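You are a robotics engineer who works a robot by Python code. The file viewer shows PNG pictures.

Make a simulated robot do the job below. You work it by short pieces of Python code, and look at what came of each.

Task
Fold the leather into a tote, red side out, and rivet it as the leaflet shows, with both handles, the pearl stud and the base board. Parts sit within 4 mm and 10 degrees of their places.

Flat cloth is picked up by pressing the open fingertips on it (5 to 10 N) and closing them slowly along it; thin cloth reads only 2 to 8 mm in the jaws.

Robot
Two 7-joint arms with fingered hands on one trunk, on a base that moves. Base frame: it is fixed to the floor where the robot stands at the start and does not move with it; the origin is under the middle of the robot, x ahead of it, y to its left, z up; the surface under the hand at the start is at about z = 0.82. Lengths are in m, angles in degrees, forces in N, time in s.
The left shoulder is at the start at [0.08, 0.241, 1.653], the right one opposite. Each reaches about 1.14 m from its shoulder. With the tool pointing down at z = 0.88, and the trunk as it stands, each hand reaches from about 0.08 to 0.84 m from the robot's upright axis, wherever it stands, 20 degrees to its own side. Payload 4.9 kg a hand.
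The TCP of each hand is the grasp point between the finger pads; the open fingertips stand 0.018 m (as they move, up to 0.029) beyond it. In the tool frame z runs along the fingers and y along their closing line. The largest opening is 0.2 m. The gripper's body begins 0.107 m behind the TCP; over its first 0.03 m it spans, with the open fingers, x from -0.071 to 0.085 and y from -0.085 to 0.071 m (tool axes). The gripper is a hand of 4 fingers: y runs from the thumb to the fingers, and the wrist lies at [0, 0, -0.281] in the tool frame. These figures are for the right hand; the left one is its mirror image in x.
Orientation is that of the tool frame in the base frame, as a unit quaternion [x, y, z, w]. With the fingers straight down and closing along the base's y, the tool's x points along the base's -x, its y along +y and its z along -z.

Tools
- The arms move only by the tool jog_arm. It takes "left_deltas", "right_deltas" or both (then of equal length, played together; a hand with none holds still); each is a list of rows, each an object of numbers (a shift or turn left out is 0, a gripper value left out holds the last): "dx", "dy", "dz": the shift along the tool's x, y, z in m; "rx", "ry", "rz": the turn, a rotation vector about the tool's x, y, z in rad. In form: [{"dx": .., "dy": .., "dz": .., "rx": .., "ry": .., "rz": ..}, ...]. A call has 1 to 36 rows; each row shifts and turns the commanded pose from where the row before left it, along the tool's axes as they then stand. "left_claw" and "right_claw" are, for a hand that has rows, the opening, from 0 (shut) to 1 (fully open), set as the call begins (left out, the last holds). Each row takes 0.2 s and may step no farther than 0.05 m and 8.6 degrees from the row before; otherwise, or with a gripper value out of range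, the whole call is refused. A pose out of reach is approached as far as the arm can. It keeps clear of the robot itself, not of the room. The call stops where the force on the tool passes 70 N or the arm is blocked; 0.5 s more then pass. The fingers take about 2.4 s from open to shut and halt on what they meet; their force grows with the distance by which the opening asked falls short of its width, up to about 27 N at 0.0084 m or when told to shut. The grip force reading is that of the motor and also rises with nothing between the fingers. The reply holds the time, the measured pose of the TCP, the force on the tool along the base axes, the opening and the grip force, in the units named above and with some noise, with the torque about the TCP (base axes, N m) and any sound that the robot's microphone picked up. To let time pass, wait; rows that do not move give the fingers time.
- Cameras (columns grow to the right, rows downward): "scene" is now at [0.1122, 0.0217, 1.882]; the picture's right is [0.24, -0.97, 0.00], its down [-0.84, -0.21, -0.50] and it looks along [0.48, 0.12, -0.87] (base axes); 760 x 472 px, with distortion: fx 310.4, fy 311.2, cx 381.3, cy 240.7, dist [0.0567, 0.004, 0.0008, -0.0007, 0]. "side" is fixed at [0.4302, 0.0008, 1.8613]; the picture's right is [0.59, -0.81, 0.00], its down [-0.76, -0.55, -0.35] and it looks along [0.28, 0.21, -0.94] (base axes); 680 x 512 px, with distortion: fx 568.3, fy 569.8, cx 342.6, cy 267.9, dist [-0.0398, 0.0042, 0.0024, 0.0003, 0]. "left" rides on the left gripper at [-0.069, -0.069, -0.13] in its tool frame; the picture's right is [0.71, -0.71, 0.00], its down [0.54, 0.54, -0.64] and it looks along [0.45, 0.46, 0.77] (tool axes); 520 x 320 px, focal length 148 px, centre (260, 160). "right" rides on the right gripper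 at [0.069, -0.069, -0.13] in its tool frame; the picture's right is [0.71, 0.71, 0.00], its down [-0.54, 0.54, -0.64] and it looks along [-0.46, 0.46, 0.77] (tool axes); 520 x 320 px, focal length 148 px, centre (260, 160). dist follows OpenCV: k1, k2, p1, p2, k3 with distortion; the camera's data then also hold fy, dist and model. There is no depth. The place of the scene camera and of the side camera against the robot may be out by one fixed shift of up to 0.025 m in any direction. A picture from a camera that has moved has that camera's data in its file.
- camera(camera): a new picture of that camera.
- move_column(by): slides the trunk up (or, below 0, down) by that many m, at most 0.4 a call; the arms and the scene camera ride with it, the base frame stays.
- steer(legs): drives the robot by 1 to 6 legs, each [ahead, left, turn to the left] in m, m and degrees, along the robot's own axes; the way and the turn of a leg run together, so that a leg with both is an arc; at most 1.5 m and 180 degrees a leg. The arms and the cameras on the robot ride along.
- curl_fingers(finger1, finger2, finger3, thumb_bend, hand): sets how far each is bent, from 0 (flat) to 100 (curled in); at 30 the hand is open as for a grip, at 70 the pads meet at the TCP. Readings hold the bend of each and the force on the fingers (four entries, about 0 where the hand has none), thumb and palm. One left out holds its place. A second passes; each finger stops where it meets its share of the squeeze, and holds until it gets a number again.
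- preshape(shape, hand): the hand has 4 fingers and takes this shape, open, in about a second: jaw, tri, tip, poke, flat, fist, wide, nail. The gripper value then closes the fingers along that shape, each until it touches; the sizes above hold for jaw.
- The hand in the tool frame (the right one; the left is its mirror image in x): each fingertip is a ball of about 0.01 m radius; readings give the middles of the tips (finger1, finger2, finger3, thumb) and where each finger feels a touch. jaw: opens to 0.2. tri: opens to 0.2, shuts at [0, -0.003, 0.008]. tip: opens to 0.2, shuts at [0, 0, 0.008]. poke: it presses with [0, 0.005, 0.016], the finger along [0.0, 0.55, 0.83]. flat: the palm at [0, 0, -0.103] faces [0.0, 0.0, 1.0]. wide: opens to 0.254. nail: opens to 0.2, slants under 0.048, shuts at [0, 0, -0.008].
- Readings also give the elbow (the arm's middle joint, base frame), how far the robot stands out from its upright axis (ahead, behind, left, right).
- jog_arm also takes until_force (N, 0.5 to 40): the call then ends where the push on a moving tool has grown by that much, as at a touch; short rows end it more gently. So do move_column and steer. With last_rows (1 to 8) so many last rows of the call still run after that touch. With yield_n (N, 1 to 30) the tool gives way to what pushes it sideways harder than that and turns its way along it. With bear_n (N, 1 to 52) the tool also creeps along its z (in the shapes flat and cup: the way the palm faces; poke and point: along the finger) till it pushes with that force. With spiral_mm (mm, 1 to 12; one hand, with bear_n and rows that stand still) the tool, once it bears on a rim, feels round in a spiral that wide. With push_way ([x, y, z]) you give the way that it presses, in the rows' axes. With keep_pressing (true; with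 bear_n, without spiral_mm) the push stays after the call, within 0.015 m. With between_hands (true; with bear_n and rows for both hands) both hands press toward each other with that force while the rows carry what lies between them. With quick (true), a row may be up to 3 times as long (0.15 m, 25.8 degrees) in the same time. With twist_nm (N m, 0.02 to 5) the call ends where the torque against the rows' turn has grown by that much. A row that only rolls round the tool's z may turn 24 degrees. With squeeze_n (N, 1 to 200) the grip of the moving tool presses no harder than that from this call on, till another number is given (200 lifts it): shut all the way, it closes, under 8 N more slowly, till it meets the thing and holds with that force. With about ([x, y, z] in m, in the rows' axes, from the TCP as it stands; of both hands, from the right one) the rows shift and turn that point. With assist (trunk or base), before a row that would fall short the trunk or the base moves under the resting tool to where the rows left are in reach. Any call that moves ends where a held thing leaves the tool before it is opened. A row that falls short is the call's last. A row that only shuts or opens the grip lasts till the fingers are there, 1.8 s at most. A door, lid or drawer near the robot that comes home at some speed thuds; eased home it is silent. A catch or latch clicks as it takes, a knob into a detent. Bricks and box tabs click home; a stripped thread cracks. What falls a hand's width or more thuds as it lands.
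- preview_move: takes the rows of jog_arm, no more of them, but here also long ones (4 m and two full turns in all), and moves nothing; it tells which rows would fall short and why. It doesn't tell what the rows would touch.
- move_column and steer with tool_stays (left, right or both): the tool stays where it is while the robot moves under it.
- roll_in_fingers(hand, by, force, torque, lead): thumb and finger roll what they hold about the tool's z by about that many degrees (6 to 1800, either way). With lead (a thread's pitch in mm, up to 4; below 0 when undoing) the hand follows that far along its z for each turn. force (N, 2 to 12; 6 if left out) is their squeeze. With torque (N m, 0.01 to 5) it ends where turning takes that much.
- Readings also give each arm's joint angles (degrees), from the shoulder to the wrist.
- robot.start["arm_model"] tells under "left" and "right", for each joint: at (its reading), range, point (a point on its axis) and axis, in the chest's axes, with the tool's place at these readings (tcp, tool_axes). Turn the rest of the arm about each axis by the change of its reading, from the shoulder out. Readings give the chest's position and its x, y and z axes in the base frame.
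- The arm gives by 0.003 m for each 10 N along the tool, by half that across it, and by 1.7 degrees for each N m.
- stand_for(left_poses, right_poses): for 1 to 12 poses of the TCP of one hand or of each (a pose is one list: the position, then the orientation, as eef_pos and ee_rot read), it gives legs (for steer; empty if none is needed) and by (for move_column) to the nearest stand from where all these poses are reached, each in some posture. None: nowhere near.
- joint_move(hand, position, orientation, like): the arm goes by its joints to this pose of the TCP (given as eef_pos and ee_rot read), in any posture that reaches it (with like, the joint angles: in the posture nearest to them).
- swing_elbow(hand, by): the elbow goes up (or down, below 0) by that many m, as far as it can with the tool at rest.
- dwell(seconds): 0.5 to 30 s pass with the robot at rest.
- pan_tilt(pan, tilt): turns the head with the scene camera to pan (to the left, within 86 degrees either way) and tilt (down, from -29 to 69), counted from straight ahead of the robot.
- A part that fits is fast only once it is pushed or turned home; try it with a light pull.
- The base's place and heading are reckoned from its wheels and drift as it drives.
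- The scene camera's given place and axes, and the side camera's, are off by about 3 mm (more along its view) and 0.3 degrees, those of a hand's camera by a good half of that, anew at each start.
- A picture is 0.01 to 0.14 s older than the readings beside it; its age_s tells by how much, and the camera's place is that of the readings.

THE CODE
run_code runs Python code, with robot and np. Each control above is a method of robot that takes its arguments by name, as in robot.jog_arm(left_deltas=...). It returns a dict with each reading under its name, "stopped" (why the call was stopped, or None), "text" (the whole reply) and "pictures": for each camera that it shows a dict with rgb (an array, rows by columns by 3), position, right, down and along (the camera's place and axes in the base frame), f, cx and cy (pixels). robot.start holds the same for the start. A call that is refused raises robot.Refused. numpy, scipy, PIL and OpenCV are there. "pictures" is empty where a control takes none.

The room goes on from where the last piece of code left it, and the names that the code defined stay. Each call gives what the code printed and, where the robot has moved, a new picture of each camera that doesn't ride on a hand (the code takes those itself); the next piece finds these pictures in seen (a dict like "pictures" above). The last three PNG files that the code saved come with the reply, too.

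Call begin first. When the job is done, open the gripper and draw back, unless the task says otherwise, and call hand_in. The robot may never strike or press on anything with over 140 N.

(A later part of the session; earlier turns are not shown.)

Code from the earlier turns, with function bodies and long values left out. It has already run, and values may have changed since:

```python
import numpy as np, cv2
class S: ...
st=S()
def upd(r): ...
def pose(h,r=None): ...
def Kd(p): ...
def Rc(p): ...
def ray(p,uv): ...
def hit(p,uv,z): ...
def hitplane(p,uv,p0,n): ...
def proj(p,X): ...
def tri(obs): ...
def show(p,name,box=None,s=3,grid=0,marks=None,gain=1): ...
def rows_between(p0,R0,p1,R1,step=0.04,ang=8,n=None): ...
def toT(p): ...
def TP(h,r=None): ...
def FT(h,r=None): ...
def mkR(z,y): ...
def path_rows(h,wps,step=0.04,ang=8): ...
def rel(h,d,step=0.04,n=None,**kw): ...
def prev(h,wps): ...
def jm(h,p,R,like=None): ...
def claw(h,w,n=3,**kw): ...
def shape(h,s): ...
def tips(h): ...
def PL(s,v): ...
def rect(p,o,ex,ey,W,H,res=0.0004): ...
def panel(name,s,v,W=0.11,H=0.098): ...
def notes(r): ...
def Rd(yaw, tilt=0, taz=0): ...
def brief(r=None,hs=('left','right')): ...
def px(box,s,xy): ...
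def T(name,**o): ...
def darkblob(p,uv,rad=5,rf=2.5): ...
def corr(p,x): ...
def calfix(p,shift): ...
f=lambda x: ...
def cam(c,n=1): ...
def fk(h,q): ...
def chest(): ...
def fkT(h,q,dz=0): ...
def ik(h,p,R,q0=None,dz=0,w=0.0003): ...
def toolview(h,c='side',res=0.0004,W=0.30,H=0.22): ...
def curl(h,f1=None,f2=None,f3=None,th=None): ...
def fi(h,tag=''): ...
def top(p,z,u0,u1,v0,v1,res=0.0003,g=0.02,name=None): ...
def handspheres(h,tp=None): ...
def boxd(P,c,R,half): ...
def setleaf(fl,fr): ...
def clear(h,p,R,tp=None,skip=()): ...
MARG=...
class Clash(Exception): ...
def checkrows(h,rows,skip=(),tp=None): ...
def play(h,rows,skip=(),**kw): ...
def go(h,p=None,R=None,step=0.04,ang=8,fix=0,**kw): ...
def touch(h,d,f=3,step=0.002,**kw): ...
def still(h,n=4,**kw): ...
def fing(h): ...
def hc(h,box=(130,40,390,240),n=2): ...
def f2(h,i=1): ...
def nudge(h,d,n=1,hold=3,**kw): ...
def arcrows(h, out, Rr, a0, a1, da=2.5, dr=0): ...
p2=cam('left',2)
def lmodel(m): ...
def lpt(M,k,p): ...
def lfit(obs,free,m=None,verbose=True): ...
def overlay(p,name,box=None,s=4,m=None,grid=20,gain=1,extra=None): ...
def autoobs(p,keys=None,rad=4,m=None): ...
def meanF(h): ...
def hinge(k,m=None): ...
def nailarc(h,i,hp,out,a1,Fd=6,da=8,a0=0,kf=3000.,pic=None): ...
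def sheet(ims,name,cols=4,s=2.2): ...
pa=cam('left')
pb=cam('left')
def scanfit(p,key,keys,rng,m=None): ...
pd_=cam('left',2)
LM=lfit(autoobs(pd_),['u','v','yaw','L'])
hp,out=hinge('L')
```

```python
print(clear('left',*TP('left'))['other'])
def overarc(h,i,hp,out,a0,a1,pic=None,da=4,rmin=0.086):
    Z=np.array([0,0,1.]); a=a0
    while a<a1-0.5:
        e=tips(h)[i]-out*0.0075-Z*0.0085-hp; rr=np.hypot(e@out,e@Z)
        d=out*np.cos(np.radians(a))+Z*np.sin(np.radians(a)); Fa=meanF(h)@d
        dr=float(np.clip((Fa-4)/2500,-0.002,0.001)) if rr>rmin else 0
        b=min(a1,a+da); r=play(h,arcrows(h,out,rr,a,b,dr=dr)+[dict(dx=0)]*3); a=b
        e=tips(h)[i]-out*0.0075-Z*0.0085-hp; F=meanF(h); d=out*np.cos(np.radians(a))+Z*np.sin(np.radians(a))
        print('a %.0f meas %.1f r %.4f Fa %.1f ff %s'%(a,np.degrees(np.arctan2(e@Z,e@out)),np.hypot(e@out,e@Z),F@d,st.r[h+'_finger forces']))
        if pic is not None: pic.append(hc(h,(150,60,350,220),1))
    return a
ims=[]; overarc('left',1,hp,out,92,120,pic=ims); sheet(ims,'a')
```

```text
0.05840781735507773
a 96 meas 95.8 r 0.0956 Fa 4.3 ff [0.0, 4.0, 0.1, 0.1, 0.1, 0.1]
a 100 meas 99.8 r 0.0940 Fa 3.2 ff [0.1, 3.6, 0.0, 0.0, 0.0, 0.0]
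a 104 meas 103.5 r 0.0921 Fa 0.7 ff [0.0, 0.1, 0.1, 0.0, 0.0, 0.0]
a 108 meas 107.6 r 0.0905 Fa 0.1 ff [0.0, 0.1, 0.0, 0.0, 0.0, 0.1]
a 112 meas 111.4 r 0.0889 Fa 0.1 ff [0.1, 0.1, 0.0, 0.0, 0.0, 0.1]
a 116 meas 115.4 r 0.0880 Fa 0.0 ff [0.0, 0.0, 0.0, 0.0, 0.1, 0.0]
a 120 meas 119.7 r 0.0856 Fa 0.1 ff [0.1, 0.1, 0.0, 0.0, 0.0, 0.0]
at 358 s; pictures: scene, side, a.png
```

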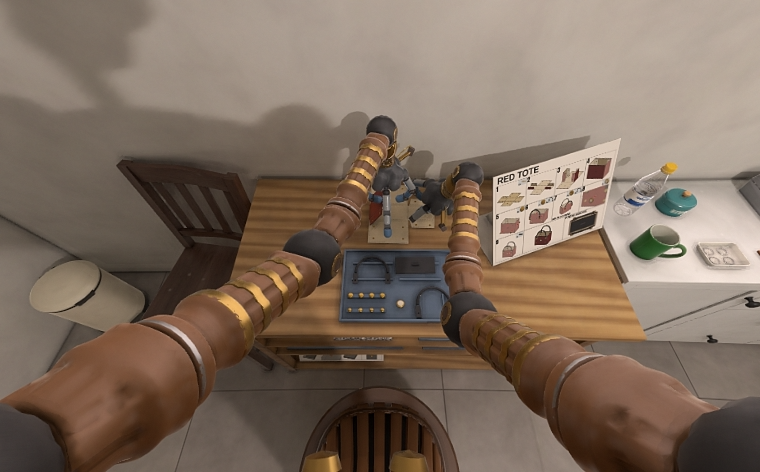

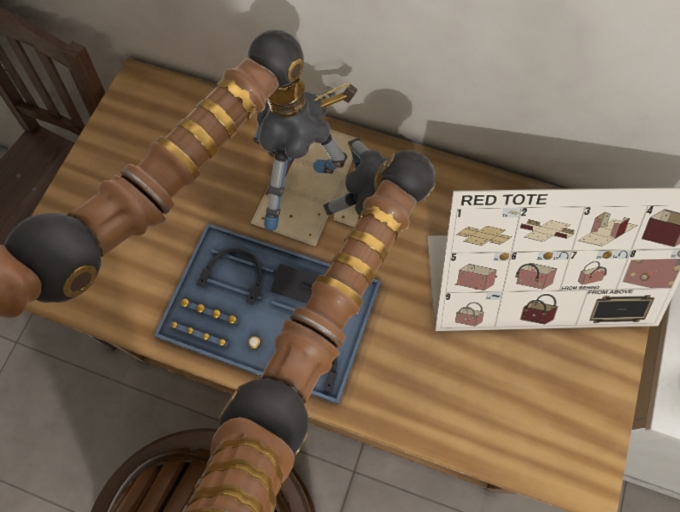

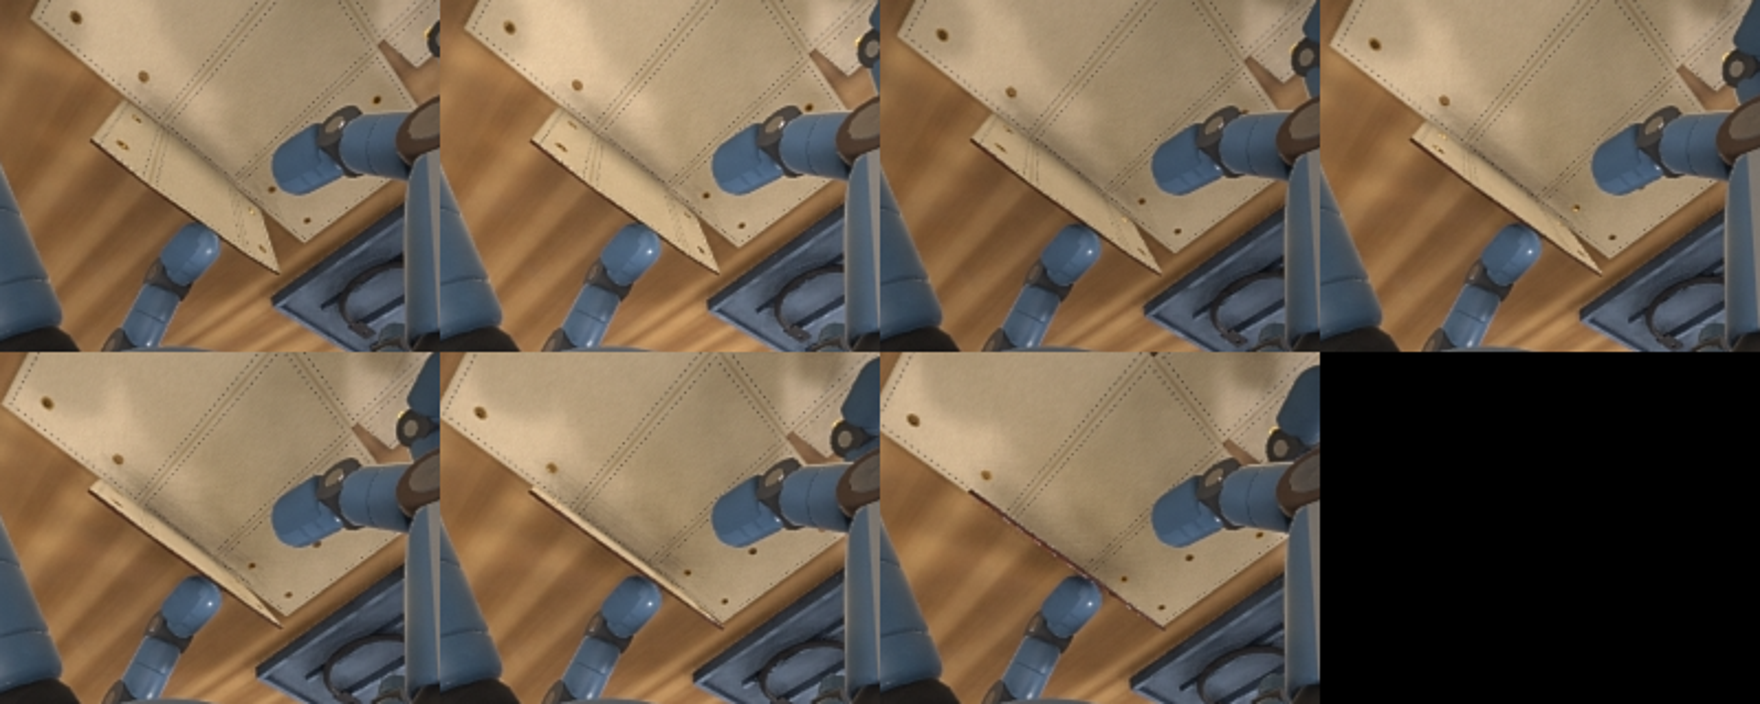

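```python
ims=[];ps=[]
for a0,a1 in((120,110),(110,100),(100,90),(90,80),(80,70)):
    play('left',arcrows('left',out,0.085,a0,a1,da=1.25)+[dict(dx=0)]*4); p=cam('left'); ps.append(p); ims.append(p['rgb'][60:220,150:350])
upd(robot.dwell(seconds=5)); p=cam('left',2); ps.append(p); ims.append(p['rgb'][60:220,150:350])
sheet(ims,'a',3,3)
```

```text
at 377 s; pictures: scene, side, a.png
```

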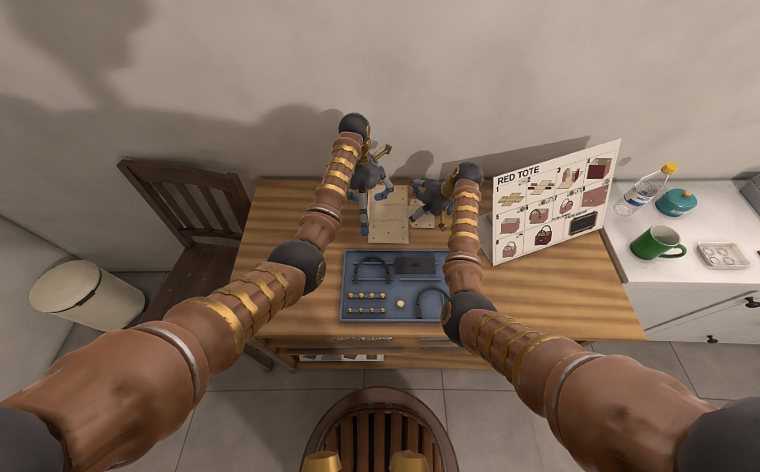

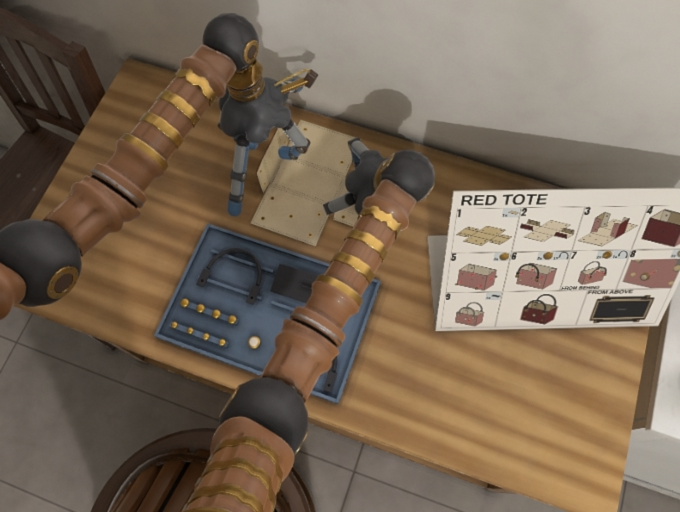

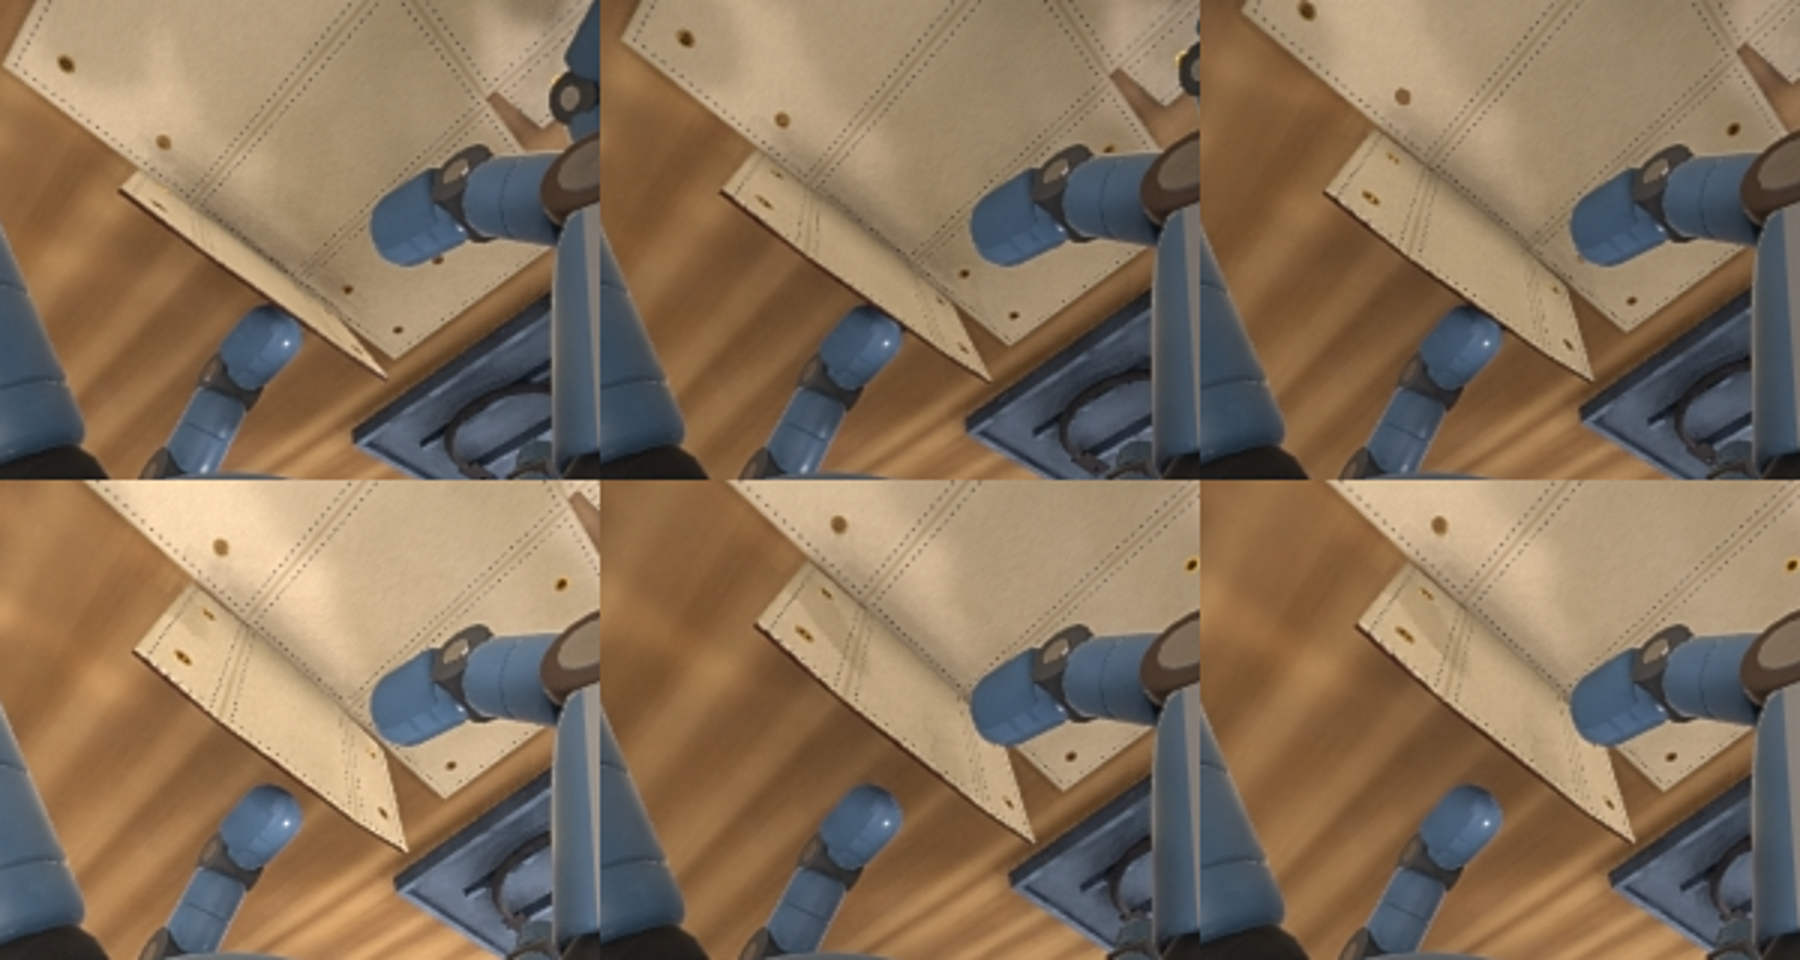

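```python
b=((150,60),3); p=ps[-1]
ob=[(p,k,px(*b,(x-1200,y-480))) for k,(x,y) in dict(LB_cU=(1357,624),LF_cU=(1634,842),LB_U=(1405,634),LB_L=(1426,594),LF_U=(1611,802)).items()]+autoobs(p,['B_LL','F_UL','F_LR','B_UL'])
LM['L']=90; LM=lfit(ob,['u','v','yaw','L','LF','LB'])
rel('left',(0,0,0.05))
shape('left','tip'); claw('left',0.155,n=8)
go('left',(0.931,0.22,0.96),Rd(-91.5)); brief(None,'left'); print(clear('left',*TP('left')))
p=cam('left',2); overlay(p,'a',(120,20,400,240),4.5)
```

```text
{'u': 0.9312, 'v': 0.1365, 'yaw': -1.1, 'L': 89.5, 'LF': -3.1, 'LB': -3.5} err [0.2 0.6 0.4 0.4 0.4 0.3 0.1 0.2 0.8]
t=384.7 stopped=None
 left p=[0.934  0.2218 0.9602] z=[ 0.003 -0.    -1.   ] y=[ 1.    -0.029  0.003] F=[0.2 0.4 0.6] w=0.1551 gf=0.0 ff=[0.0, 0.1, 0.0, 0.1, 0.1, 0.1] J=[  -6   43  -17   59   12 -100   19]
{'wall': 0.05232842513478697, 'table': 0.12165554733417198, 'tray': 0.11973562157834051, 'chairback': 0.27153811875587114, 'cabinet': 0.6852877181769382, 'leaflet': 0.24757148547903424, 'leafbase': 0.24615901807551616, 'other': 0.03331616567763347}
at 385 s; pictures: scene, side, a.png
```

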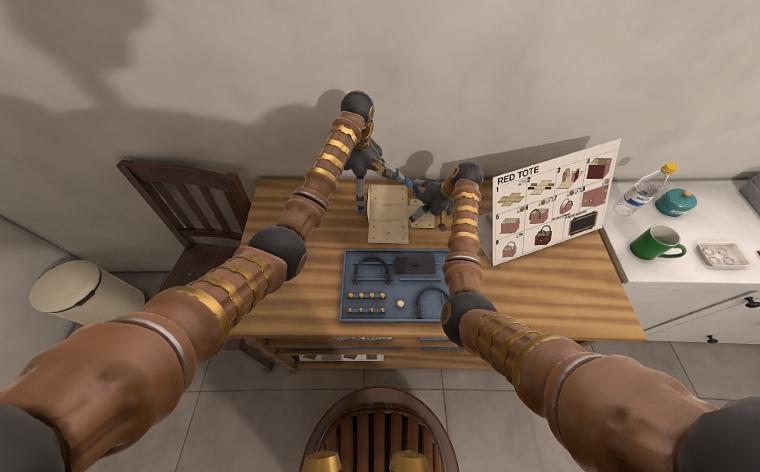

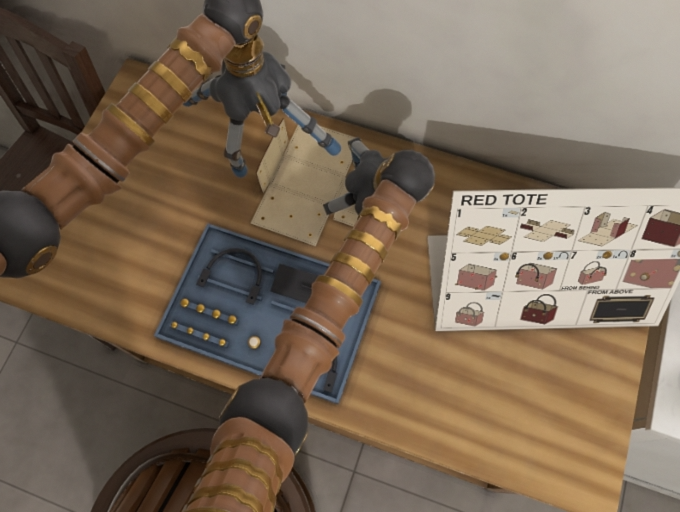

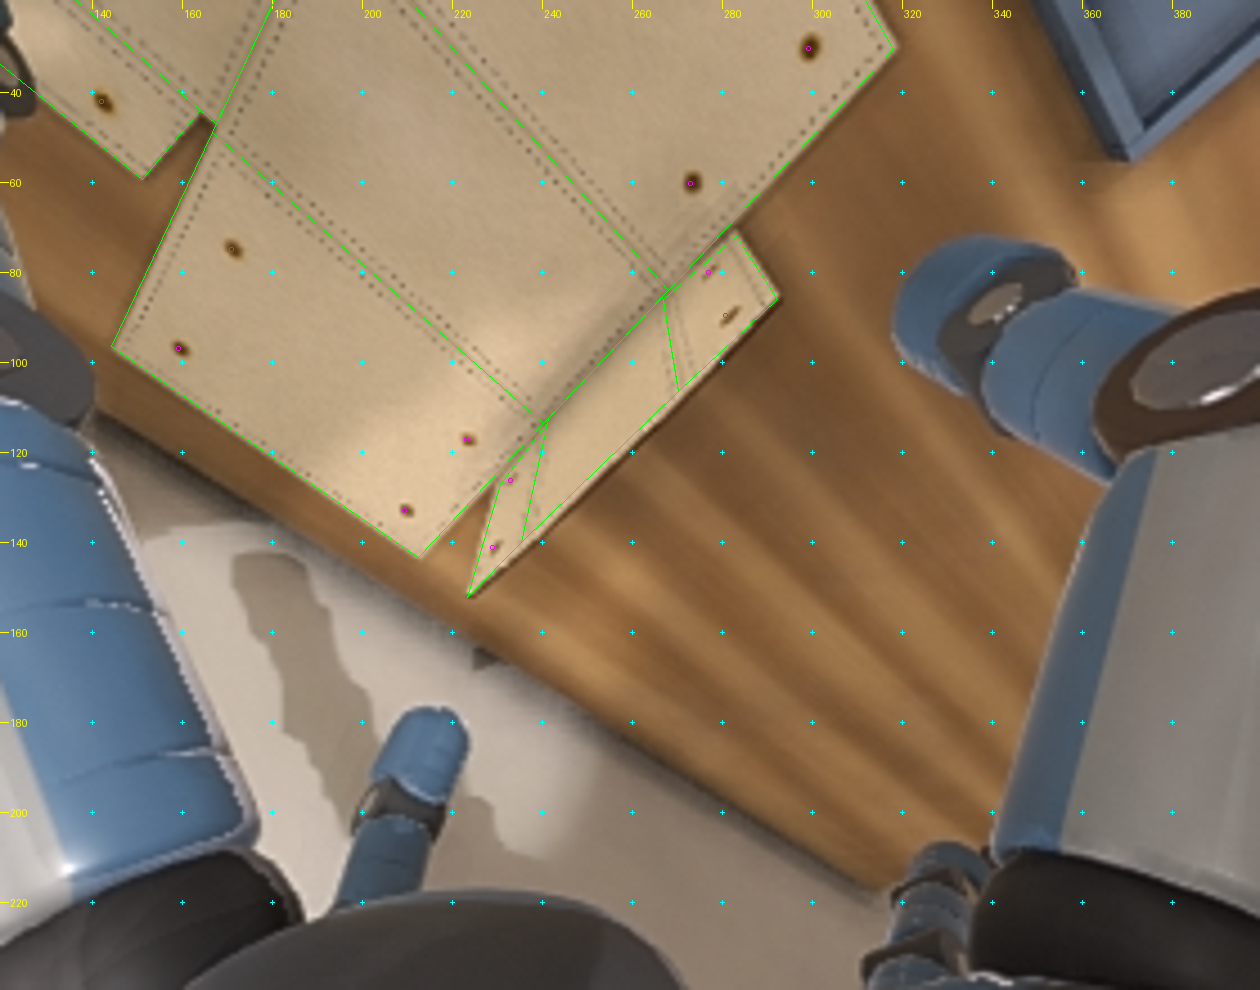

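```python
rel('right',(0,0,0.03)); go('right',(0.84,-0.02,0.92),Rd(-45,25,45))
hp,out=hinge('L'); Z=np.array([0,0,1.])
claw('left',0.104,n=5)
c=hp+out*0.016; c[2]=0.898
go('left',c+[0,0,0.05],Rd(-90+LM['yaw']),fix=1); go('left',c,Rd(-90+LM['yaw']),fix=1,step=0.02)
ims=[hc('left')]
for b in (30,55,62,66,69,72):
    curl('left',f1=b); print(b,st.r['left_fingertips'],st.r['left_finger forces'])
    if b>=62: ims.append(hc('left'))
sheet(ims,'a',3,2.3)
```

```text
30 [[-0.1208, 0.0001, 0.0045], [-0.0001, 0.0611, 0.0081], [0.145, -0.0001, -0.0122], [0.0004, -0.0612, 0.0086]] [0.0, 0.0, 0.0, 0.0, 0.0, 0.0]
55 [[-0.0715, -0.0007, 0.0159], [-0.0001, 0.0611, 0.0081], [0.145, -0.0001, -0.0122], [0.0004, -0.0612, 0.0086]] [0.1, 0.0, 0.0, 0.1, 0.0, 0.0]
62 [[-0.0319, 0.0004, 0.009], [-0.0001, 0.0611, 0.0081], [0.145, -0.0001, -0.0122], [0.0004, -0.0612, 0.0086]] [0.0, 0.0, 0.1, 0.0, 0.0, 0.0]
66 [[-0.0195, 0.0002, 0.0088], [-0.0001, 0.0611, 0.0081], [0.145, -0.0001, -0.0122], [0.0004, -0.0612, 0.0086]] [0.8, 0.3, 0.0, 0.0, 0.5, 0.1]
69 [[-0.0099, -0.0001, 0.0086], [0.0005, 0.0613, 0.0077], [0.145, -0.0001, -0.0122], [0.0004, -0.0612, 0.0086]] [1.9, 0.8, 0.0, 0.1, 0.8, 0.0]
72 [[-0.0008, 0.0005, 0.0026], [0.0004, 0.0629, 0.0079], [0.145, -0.0001, -0.0122], [0.0004, -0.0612, 0.0086]] [2.4, 1.1, 0.1, 0.0, 1.1, 0.0]
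at 400 s; pictures: scene, side, a.png
```

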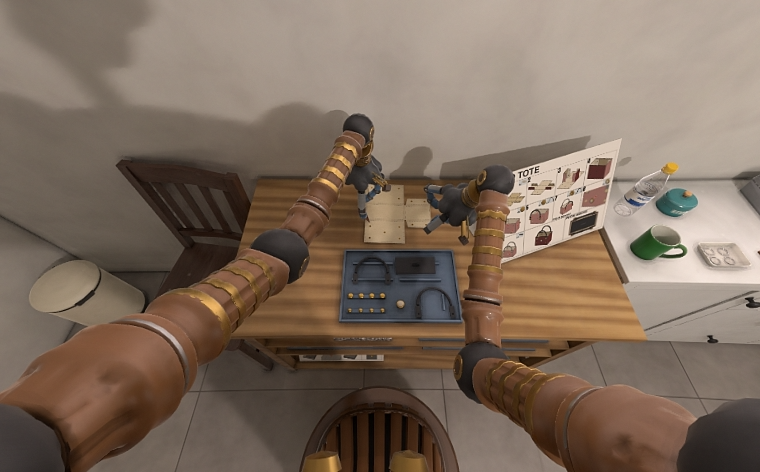

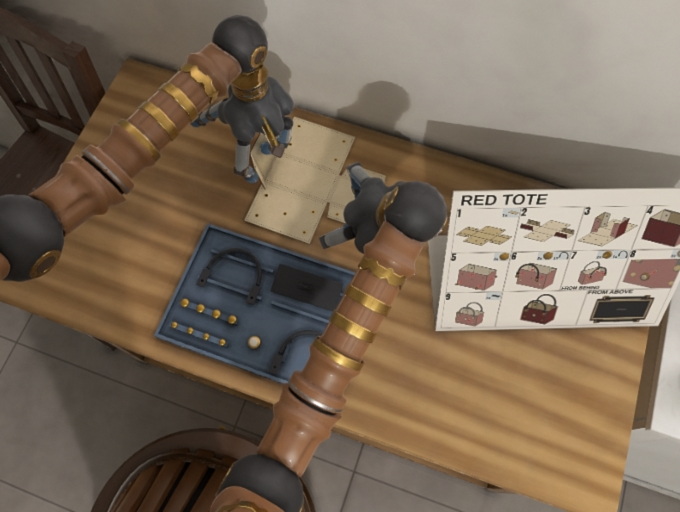

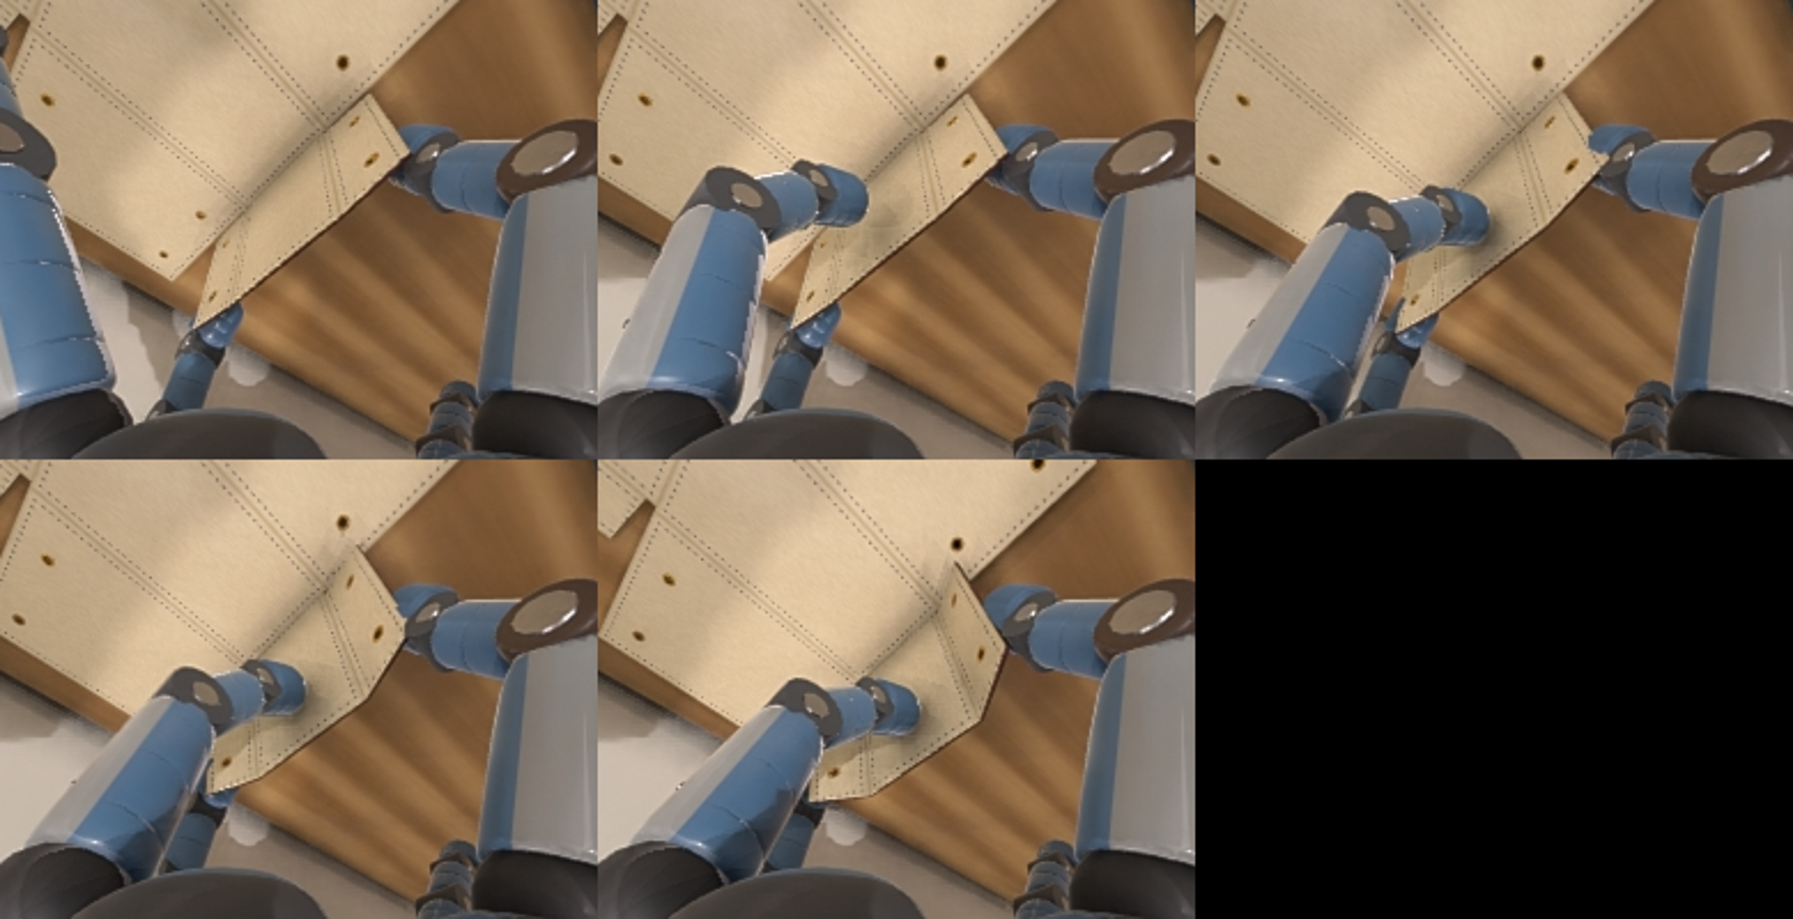

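```python
ims=[]
for b in (52,55,57):
    curl('left',f2=b,th=b); print(b,st.r['left_fingertips'],st.r['left_finger forces']); ims.append(hc('left'))
sheet(ims,'a',3,2.3)
p=cam('left',2); show(p,'b',(170,70,350,210),6,grid=20)
```

```text
52 [[-0.0076, -0.0013, 0.0064], [0.0022, 0.0575, 0.0077], [0.145, -0.0001, -0.0122], [0.0007, -0.0633, 0.0092]] [1.2, 0.6, 0.1, 0.0, 0.5, 0.0]
55 [[0.0003, 0.0001, 0.0016], [-0.0021, 0.0547, 0.0076], [0.145, -0.0001, -0.0122], [0.0001, -0.0556, 0.0077]] [0.2, 0.7, 0.0, 0.1, 0.0, 0.0]
57 [[0.0003, 0.0001, 0.0016], [0.0049, 0.0377, 0.0068], [0.145, -0.0001, -0.0122], [-0.0006, -0.046, 0.0078]] [0.0, 1.2, 0.0, 0.0, 1.0, 0.0]
at 404 s; pictures: scene, side, a.png, b.png
```

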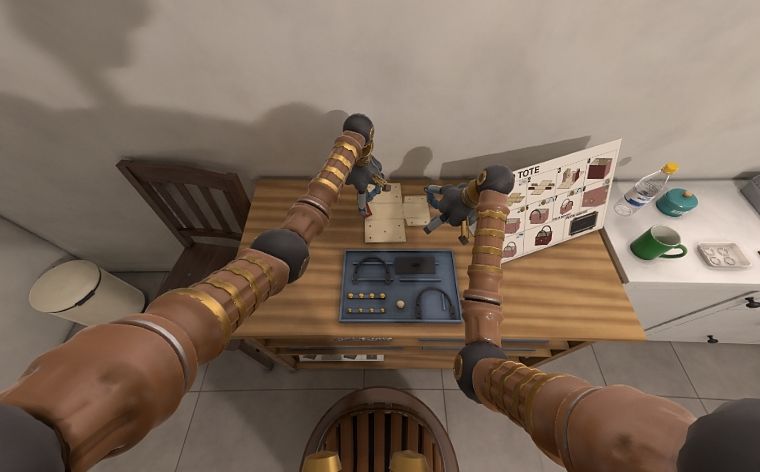

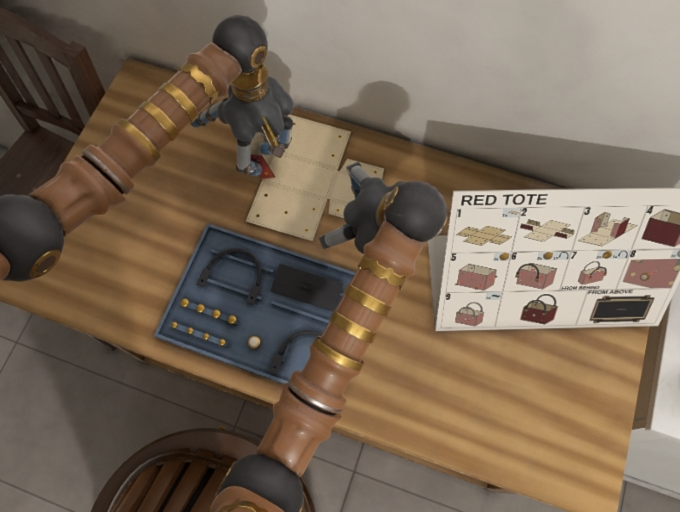

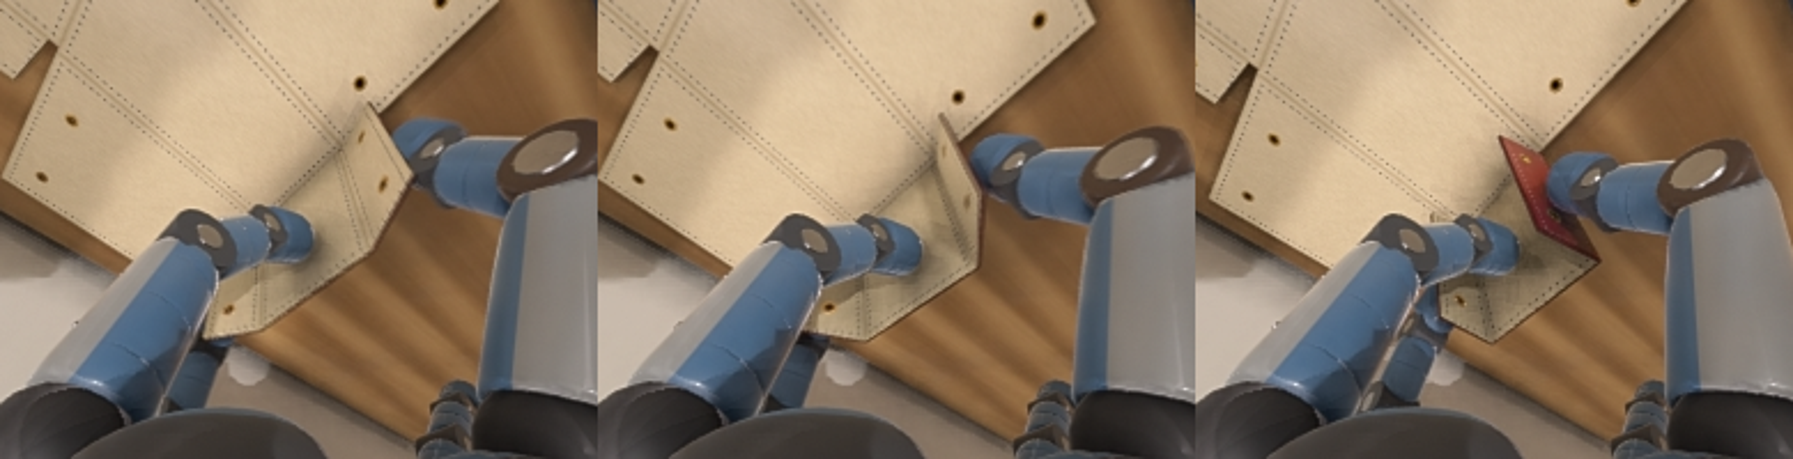

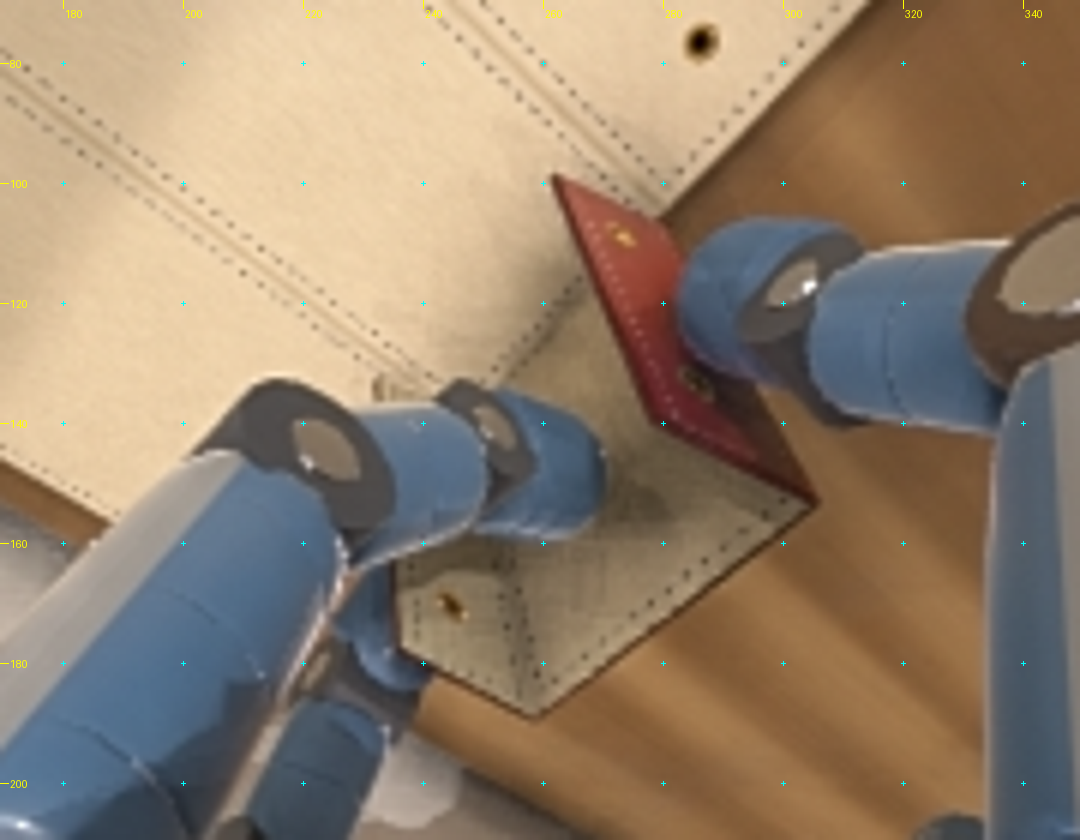

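```python
def man(p,b,**k): return [(p,n,px(*b,xy)) for n,xy in k.items()]
ob=man(p,((170,70),6),LF_cU=(652,419),LF_cL=(555,176),L_cF=(817,501),L_cB=(532,718),LB_cU=(398,648),LB_U=(452,605),F_LL=(701,41))
m=dict(LM); m.update(v=0.15,LF=90,LB=90,L=85)
m=lfit(ob,['u','v','yaw','L','LF','LB'],m=m)
LM=lfit(ob+autoobs(p,['B_LR','B_UR','F_LR','F_C','RB_L'],m=m),['u','v','yaw','L','LF','LB'],m=m); fi('left')
```

```text
{'u': 0.9351, 'v': 0.1575, 'yaw': 3.3, 'L': 76.8, 'LF': 99.8, 'LB': 81.7} err [0.6 0.5 3.  3.5 0.4 0.5 0.7]
{'u': 0.9349, 'v': 0.1552, 'yaw': 2.7, 'L': 75.3, 'LF': 99.3, 'LB': 83.0} err [1.2 1.4 3.3 3.6 0.3 0.9 1.  1.6 2.1 0.7 2.2]
 [[0.0003, 0.0001, 0.0016], [0.0049, 0.0377, 0.0068], [0.145, -0.0001, -0.0122], [-0.0006, -0.046, 0.0078]] [74.0, 59.0, 0.0, 55.0] 0.03 1.3 [0.0, 1.2, 0.0, 0.0, 1.0, 0.0] fingers
at 404 s; pictures: none, as the robot has not moved
```

```python
ims=[]
for b in (59,60.5):
    curl('left',f2=b,th=b); print(b,st.r['left_fingertips'],st.r['left_finger forces']); ims.append(hc('left'))
p=cam('left',2); show(p,'b',(170,70,350,210),6,grid=20)
```

```text
59 [[0.0003, 0.0001, 0.0016], [0.0084, 0.0392, 0.0079], [0.145, -0.0001, -0.0122], [0.0002, -0.041, 0.0068]] [0.1, 0.2, 0.0, 0.0, 0.0, 0.0]
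60.5 [[0.0003, 0.0001, 0.0016], [0.0018, 0.0364, 0.0083], [0.145, -0.0001, -0.0122], [-0.0003, -0.0354, 0.0085]] [0.1, 0.2, 0.0, 0.0, 0.1, 0.1]
at 407 s; pictures: scene, side, b.png
```

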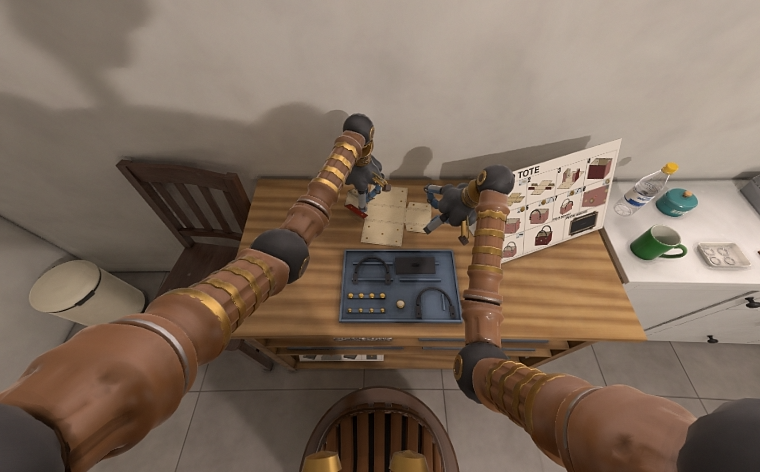

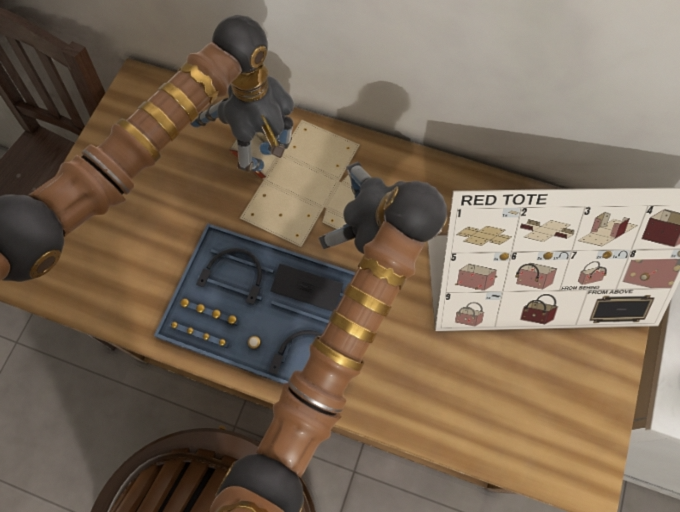

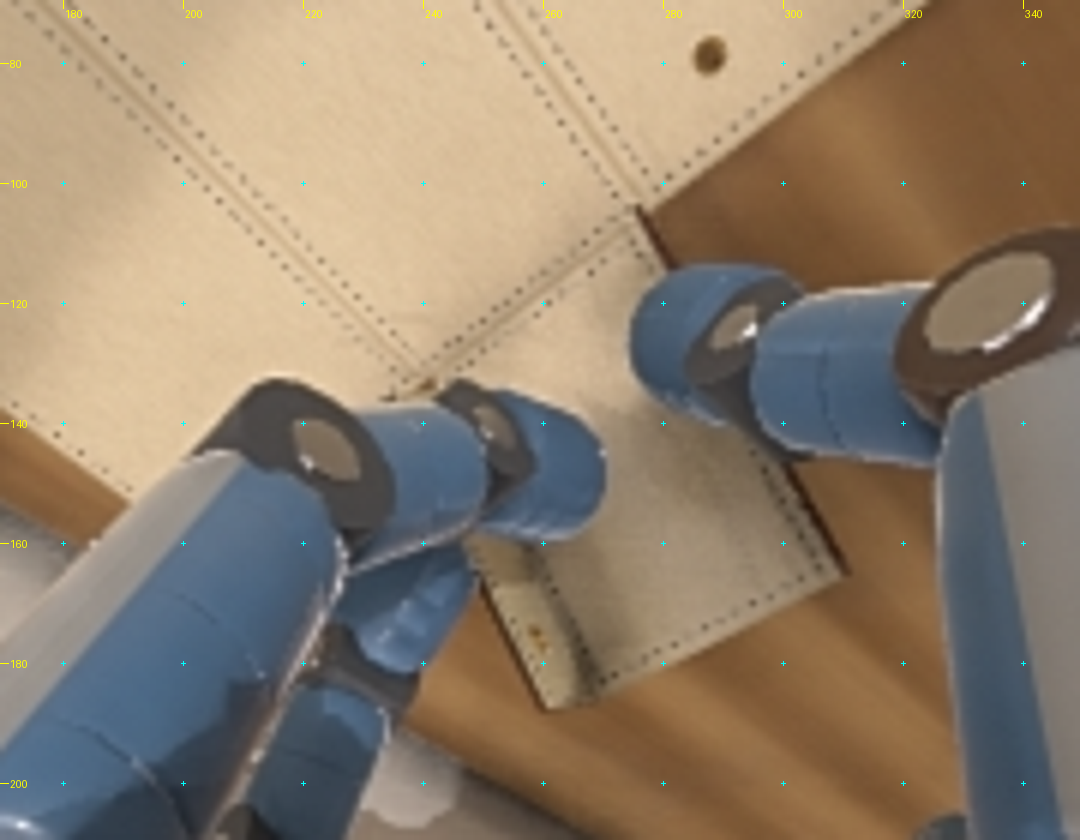

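```python
curl('left',f1=60,f2=52,th=52)
rel('left',(0,0,0.05)); shape('left','tip'); claw('left',0.14,n=6)
go('left',(0.93,0.27,0.93),Rd(-90)); upd(robot.dwell(seconds=3))
p=cam('left',2); show(p,'a',(120,0,400,220),4.5,grid=20)
```

```text
at 416 s; pictures: scene, side, a.png
```

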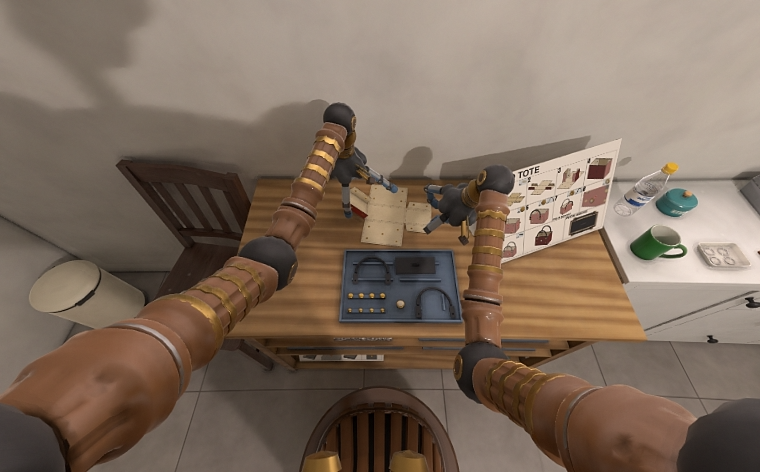

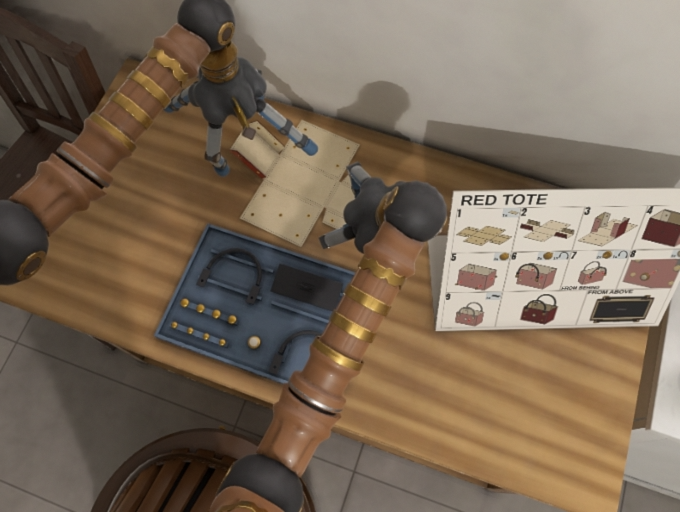

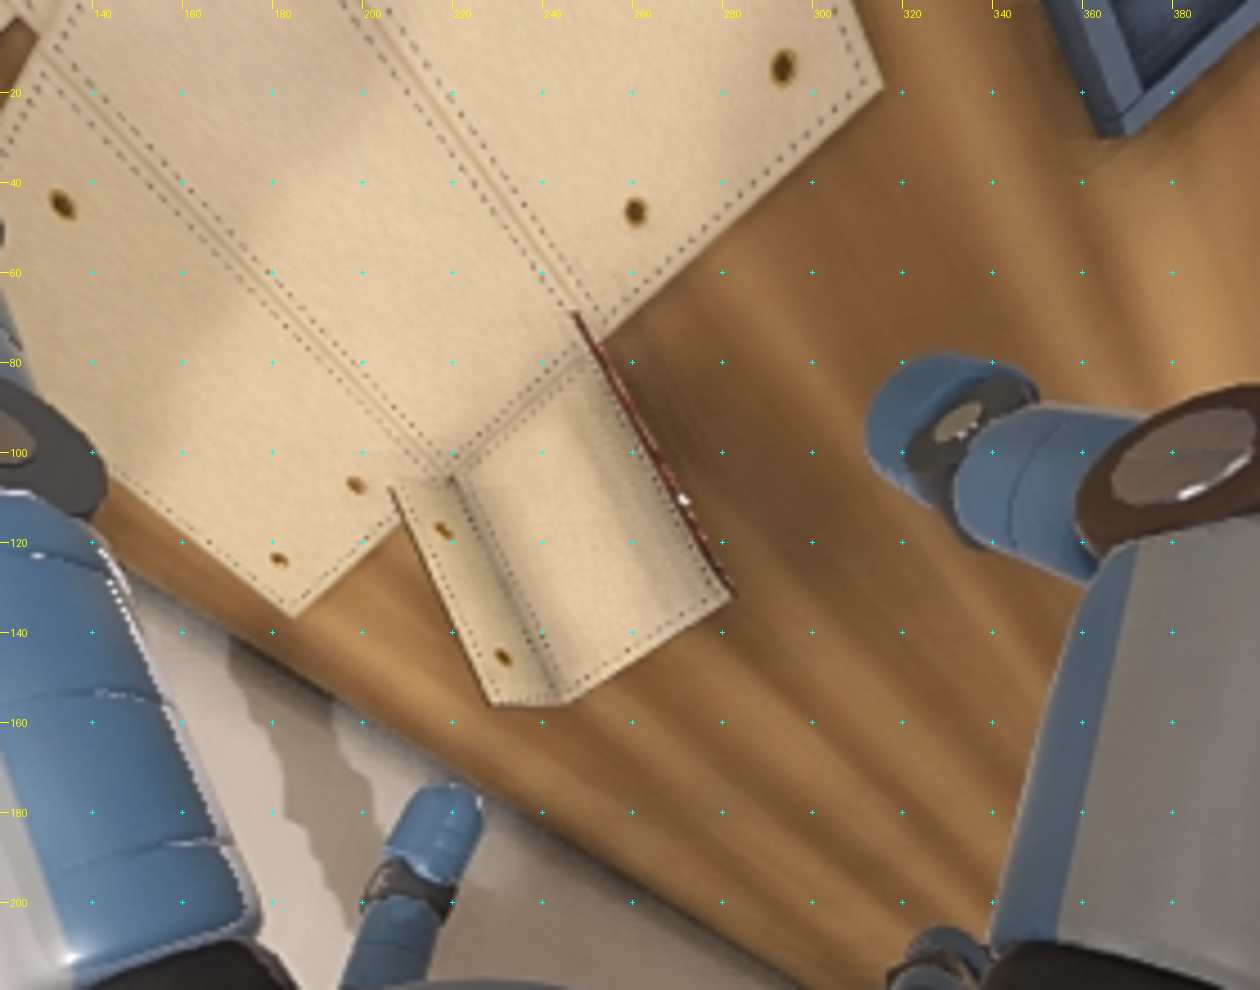

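```python
ob=man(p,((120,0),4.5),F_UL=(783,67),F_LL=(636,212),B_LR=(62,205),B_LL=(355,485),B_UL=(279,559),LB_L=(442,529),LB_U=(503,657),LB_cU=(492,705),LB_cL=(390,488),L_cB=(565,704),L_cF=(732,597),LF_cL=(575,312))
m=dict(LM); m.update(yaw=-8,L=50,LF=70,LB=60)
LM=lfit(ob,['u','v','yaw','L','LF','LB'],m=m); overlay(p,'a',(120,0,400,220),4.5)
```

```text
{'u': 0.9259, 'v': 0.1484, 'yaw': -7.1, 'L': 43.1, 'LF': 77.7, 'LB': 75.7} err [0.4 0.2 0.3 0.3 0.1 0.6 0.2 0.  0.3 0.6 0.5 0.1]
at 416 s; pictures: a.png
```

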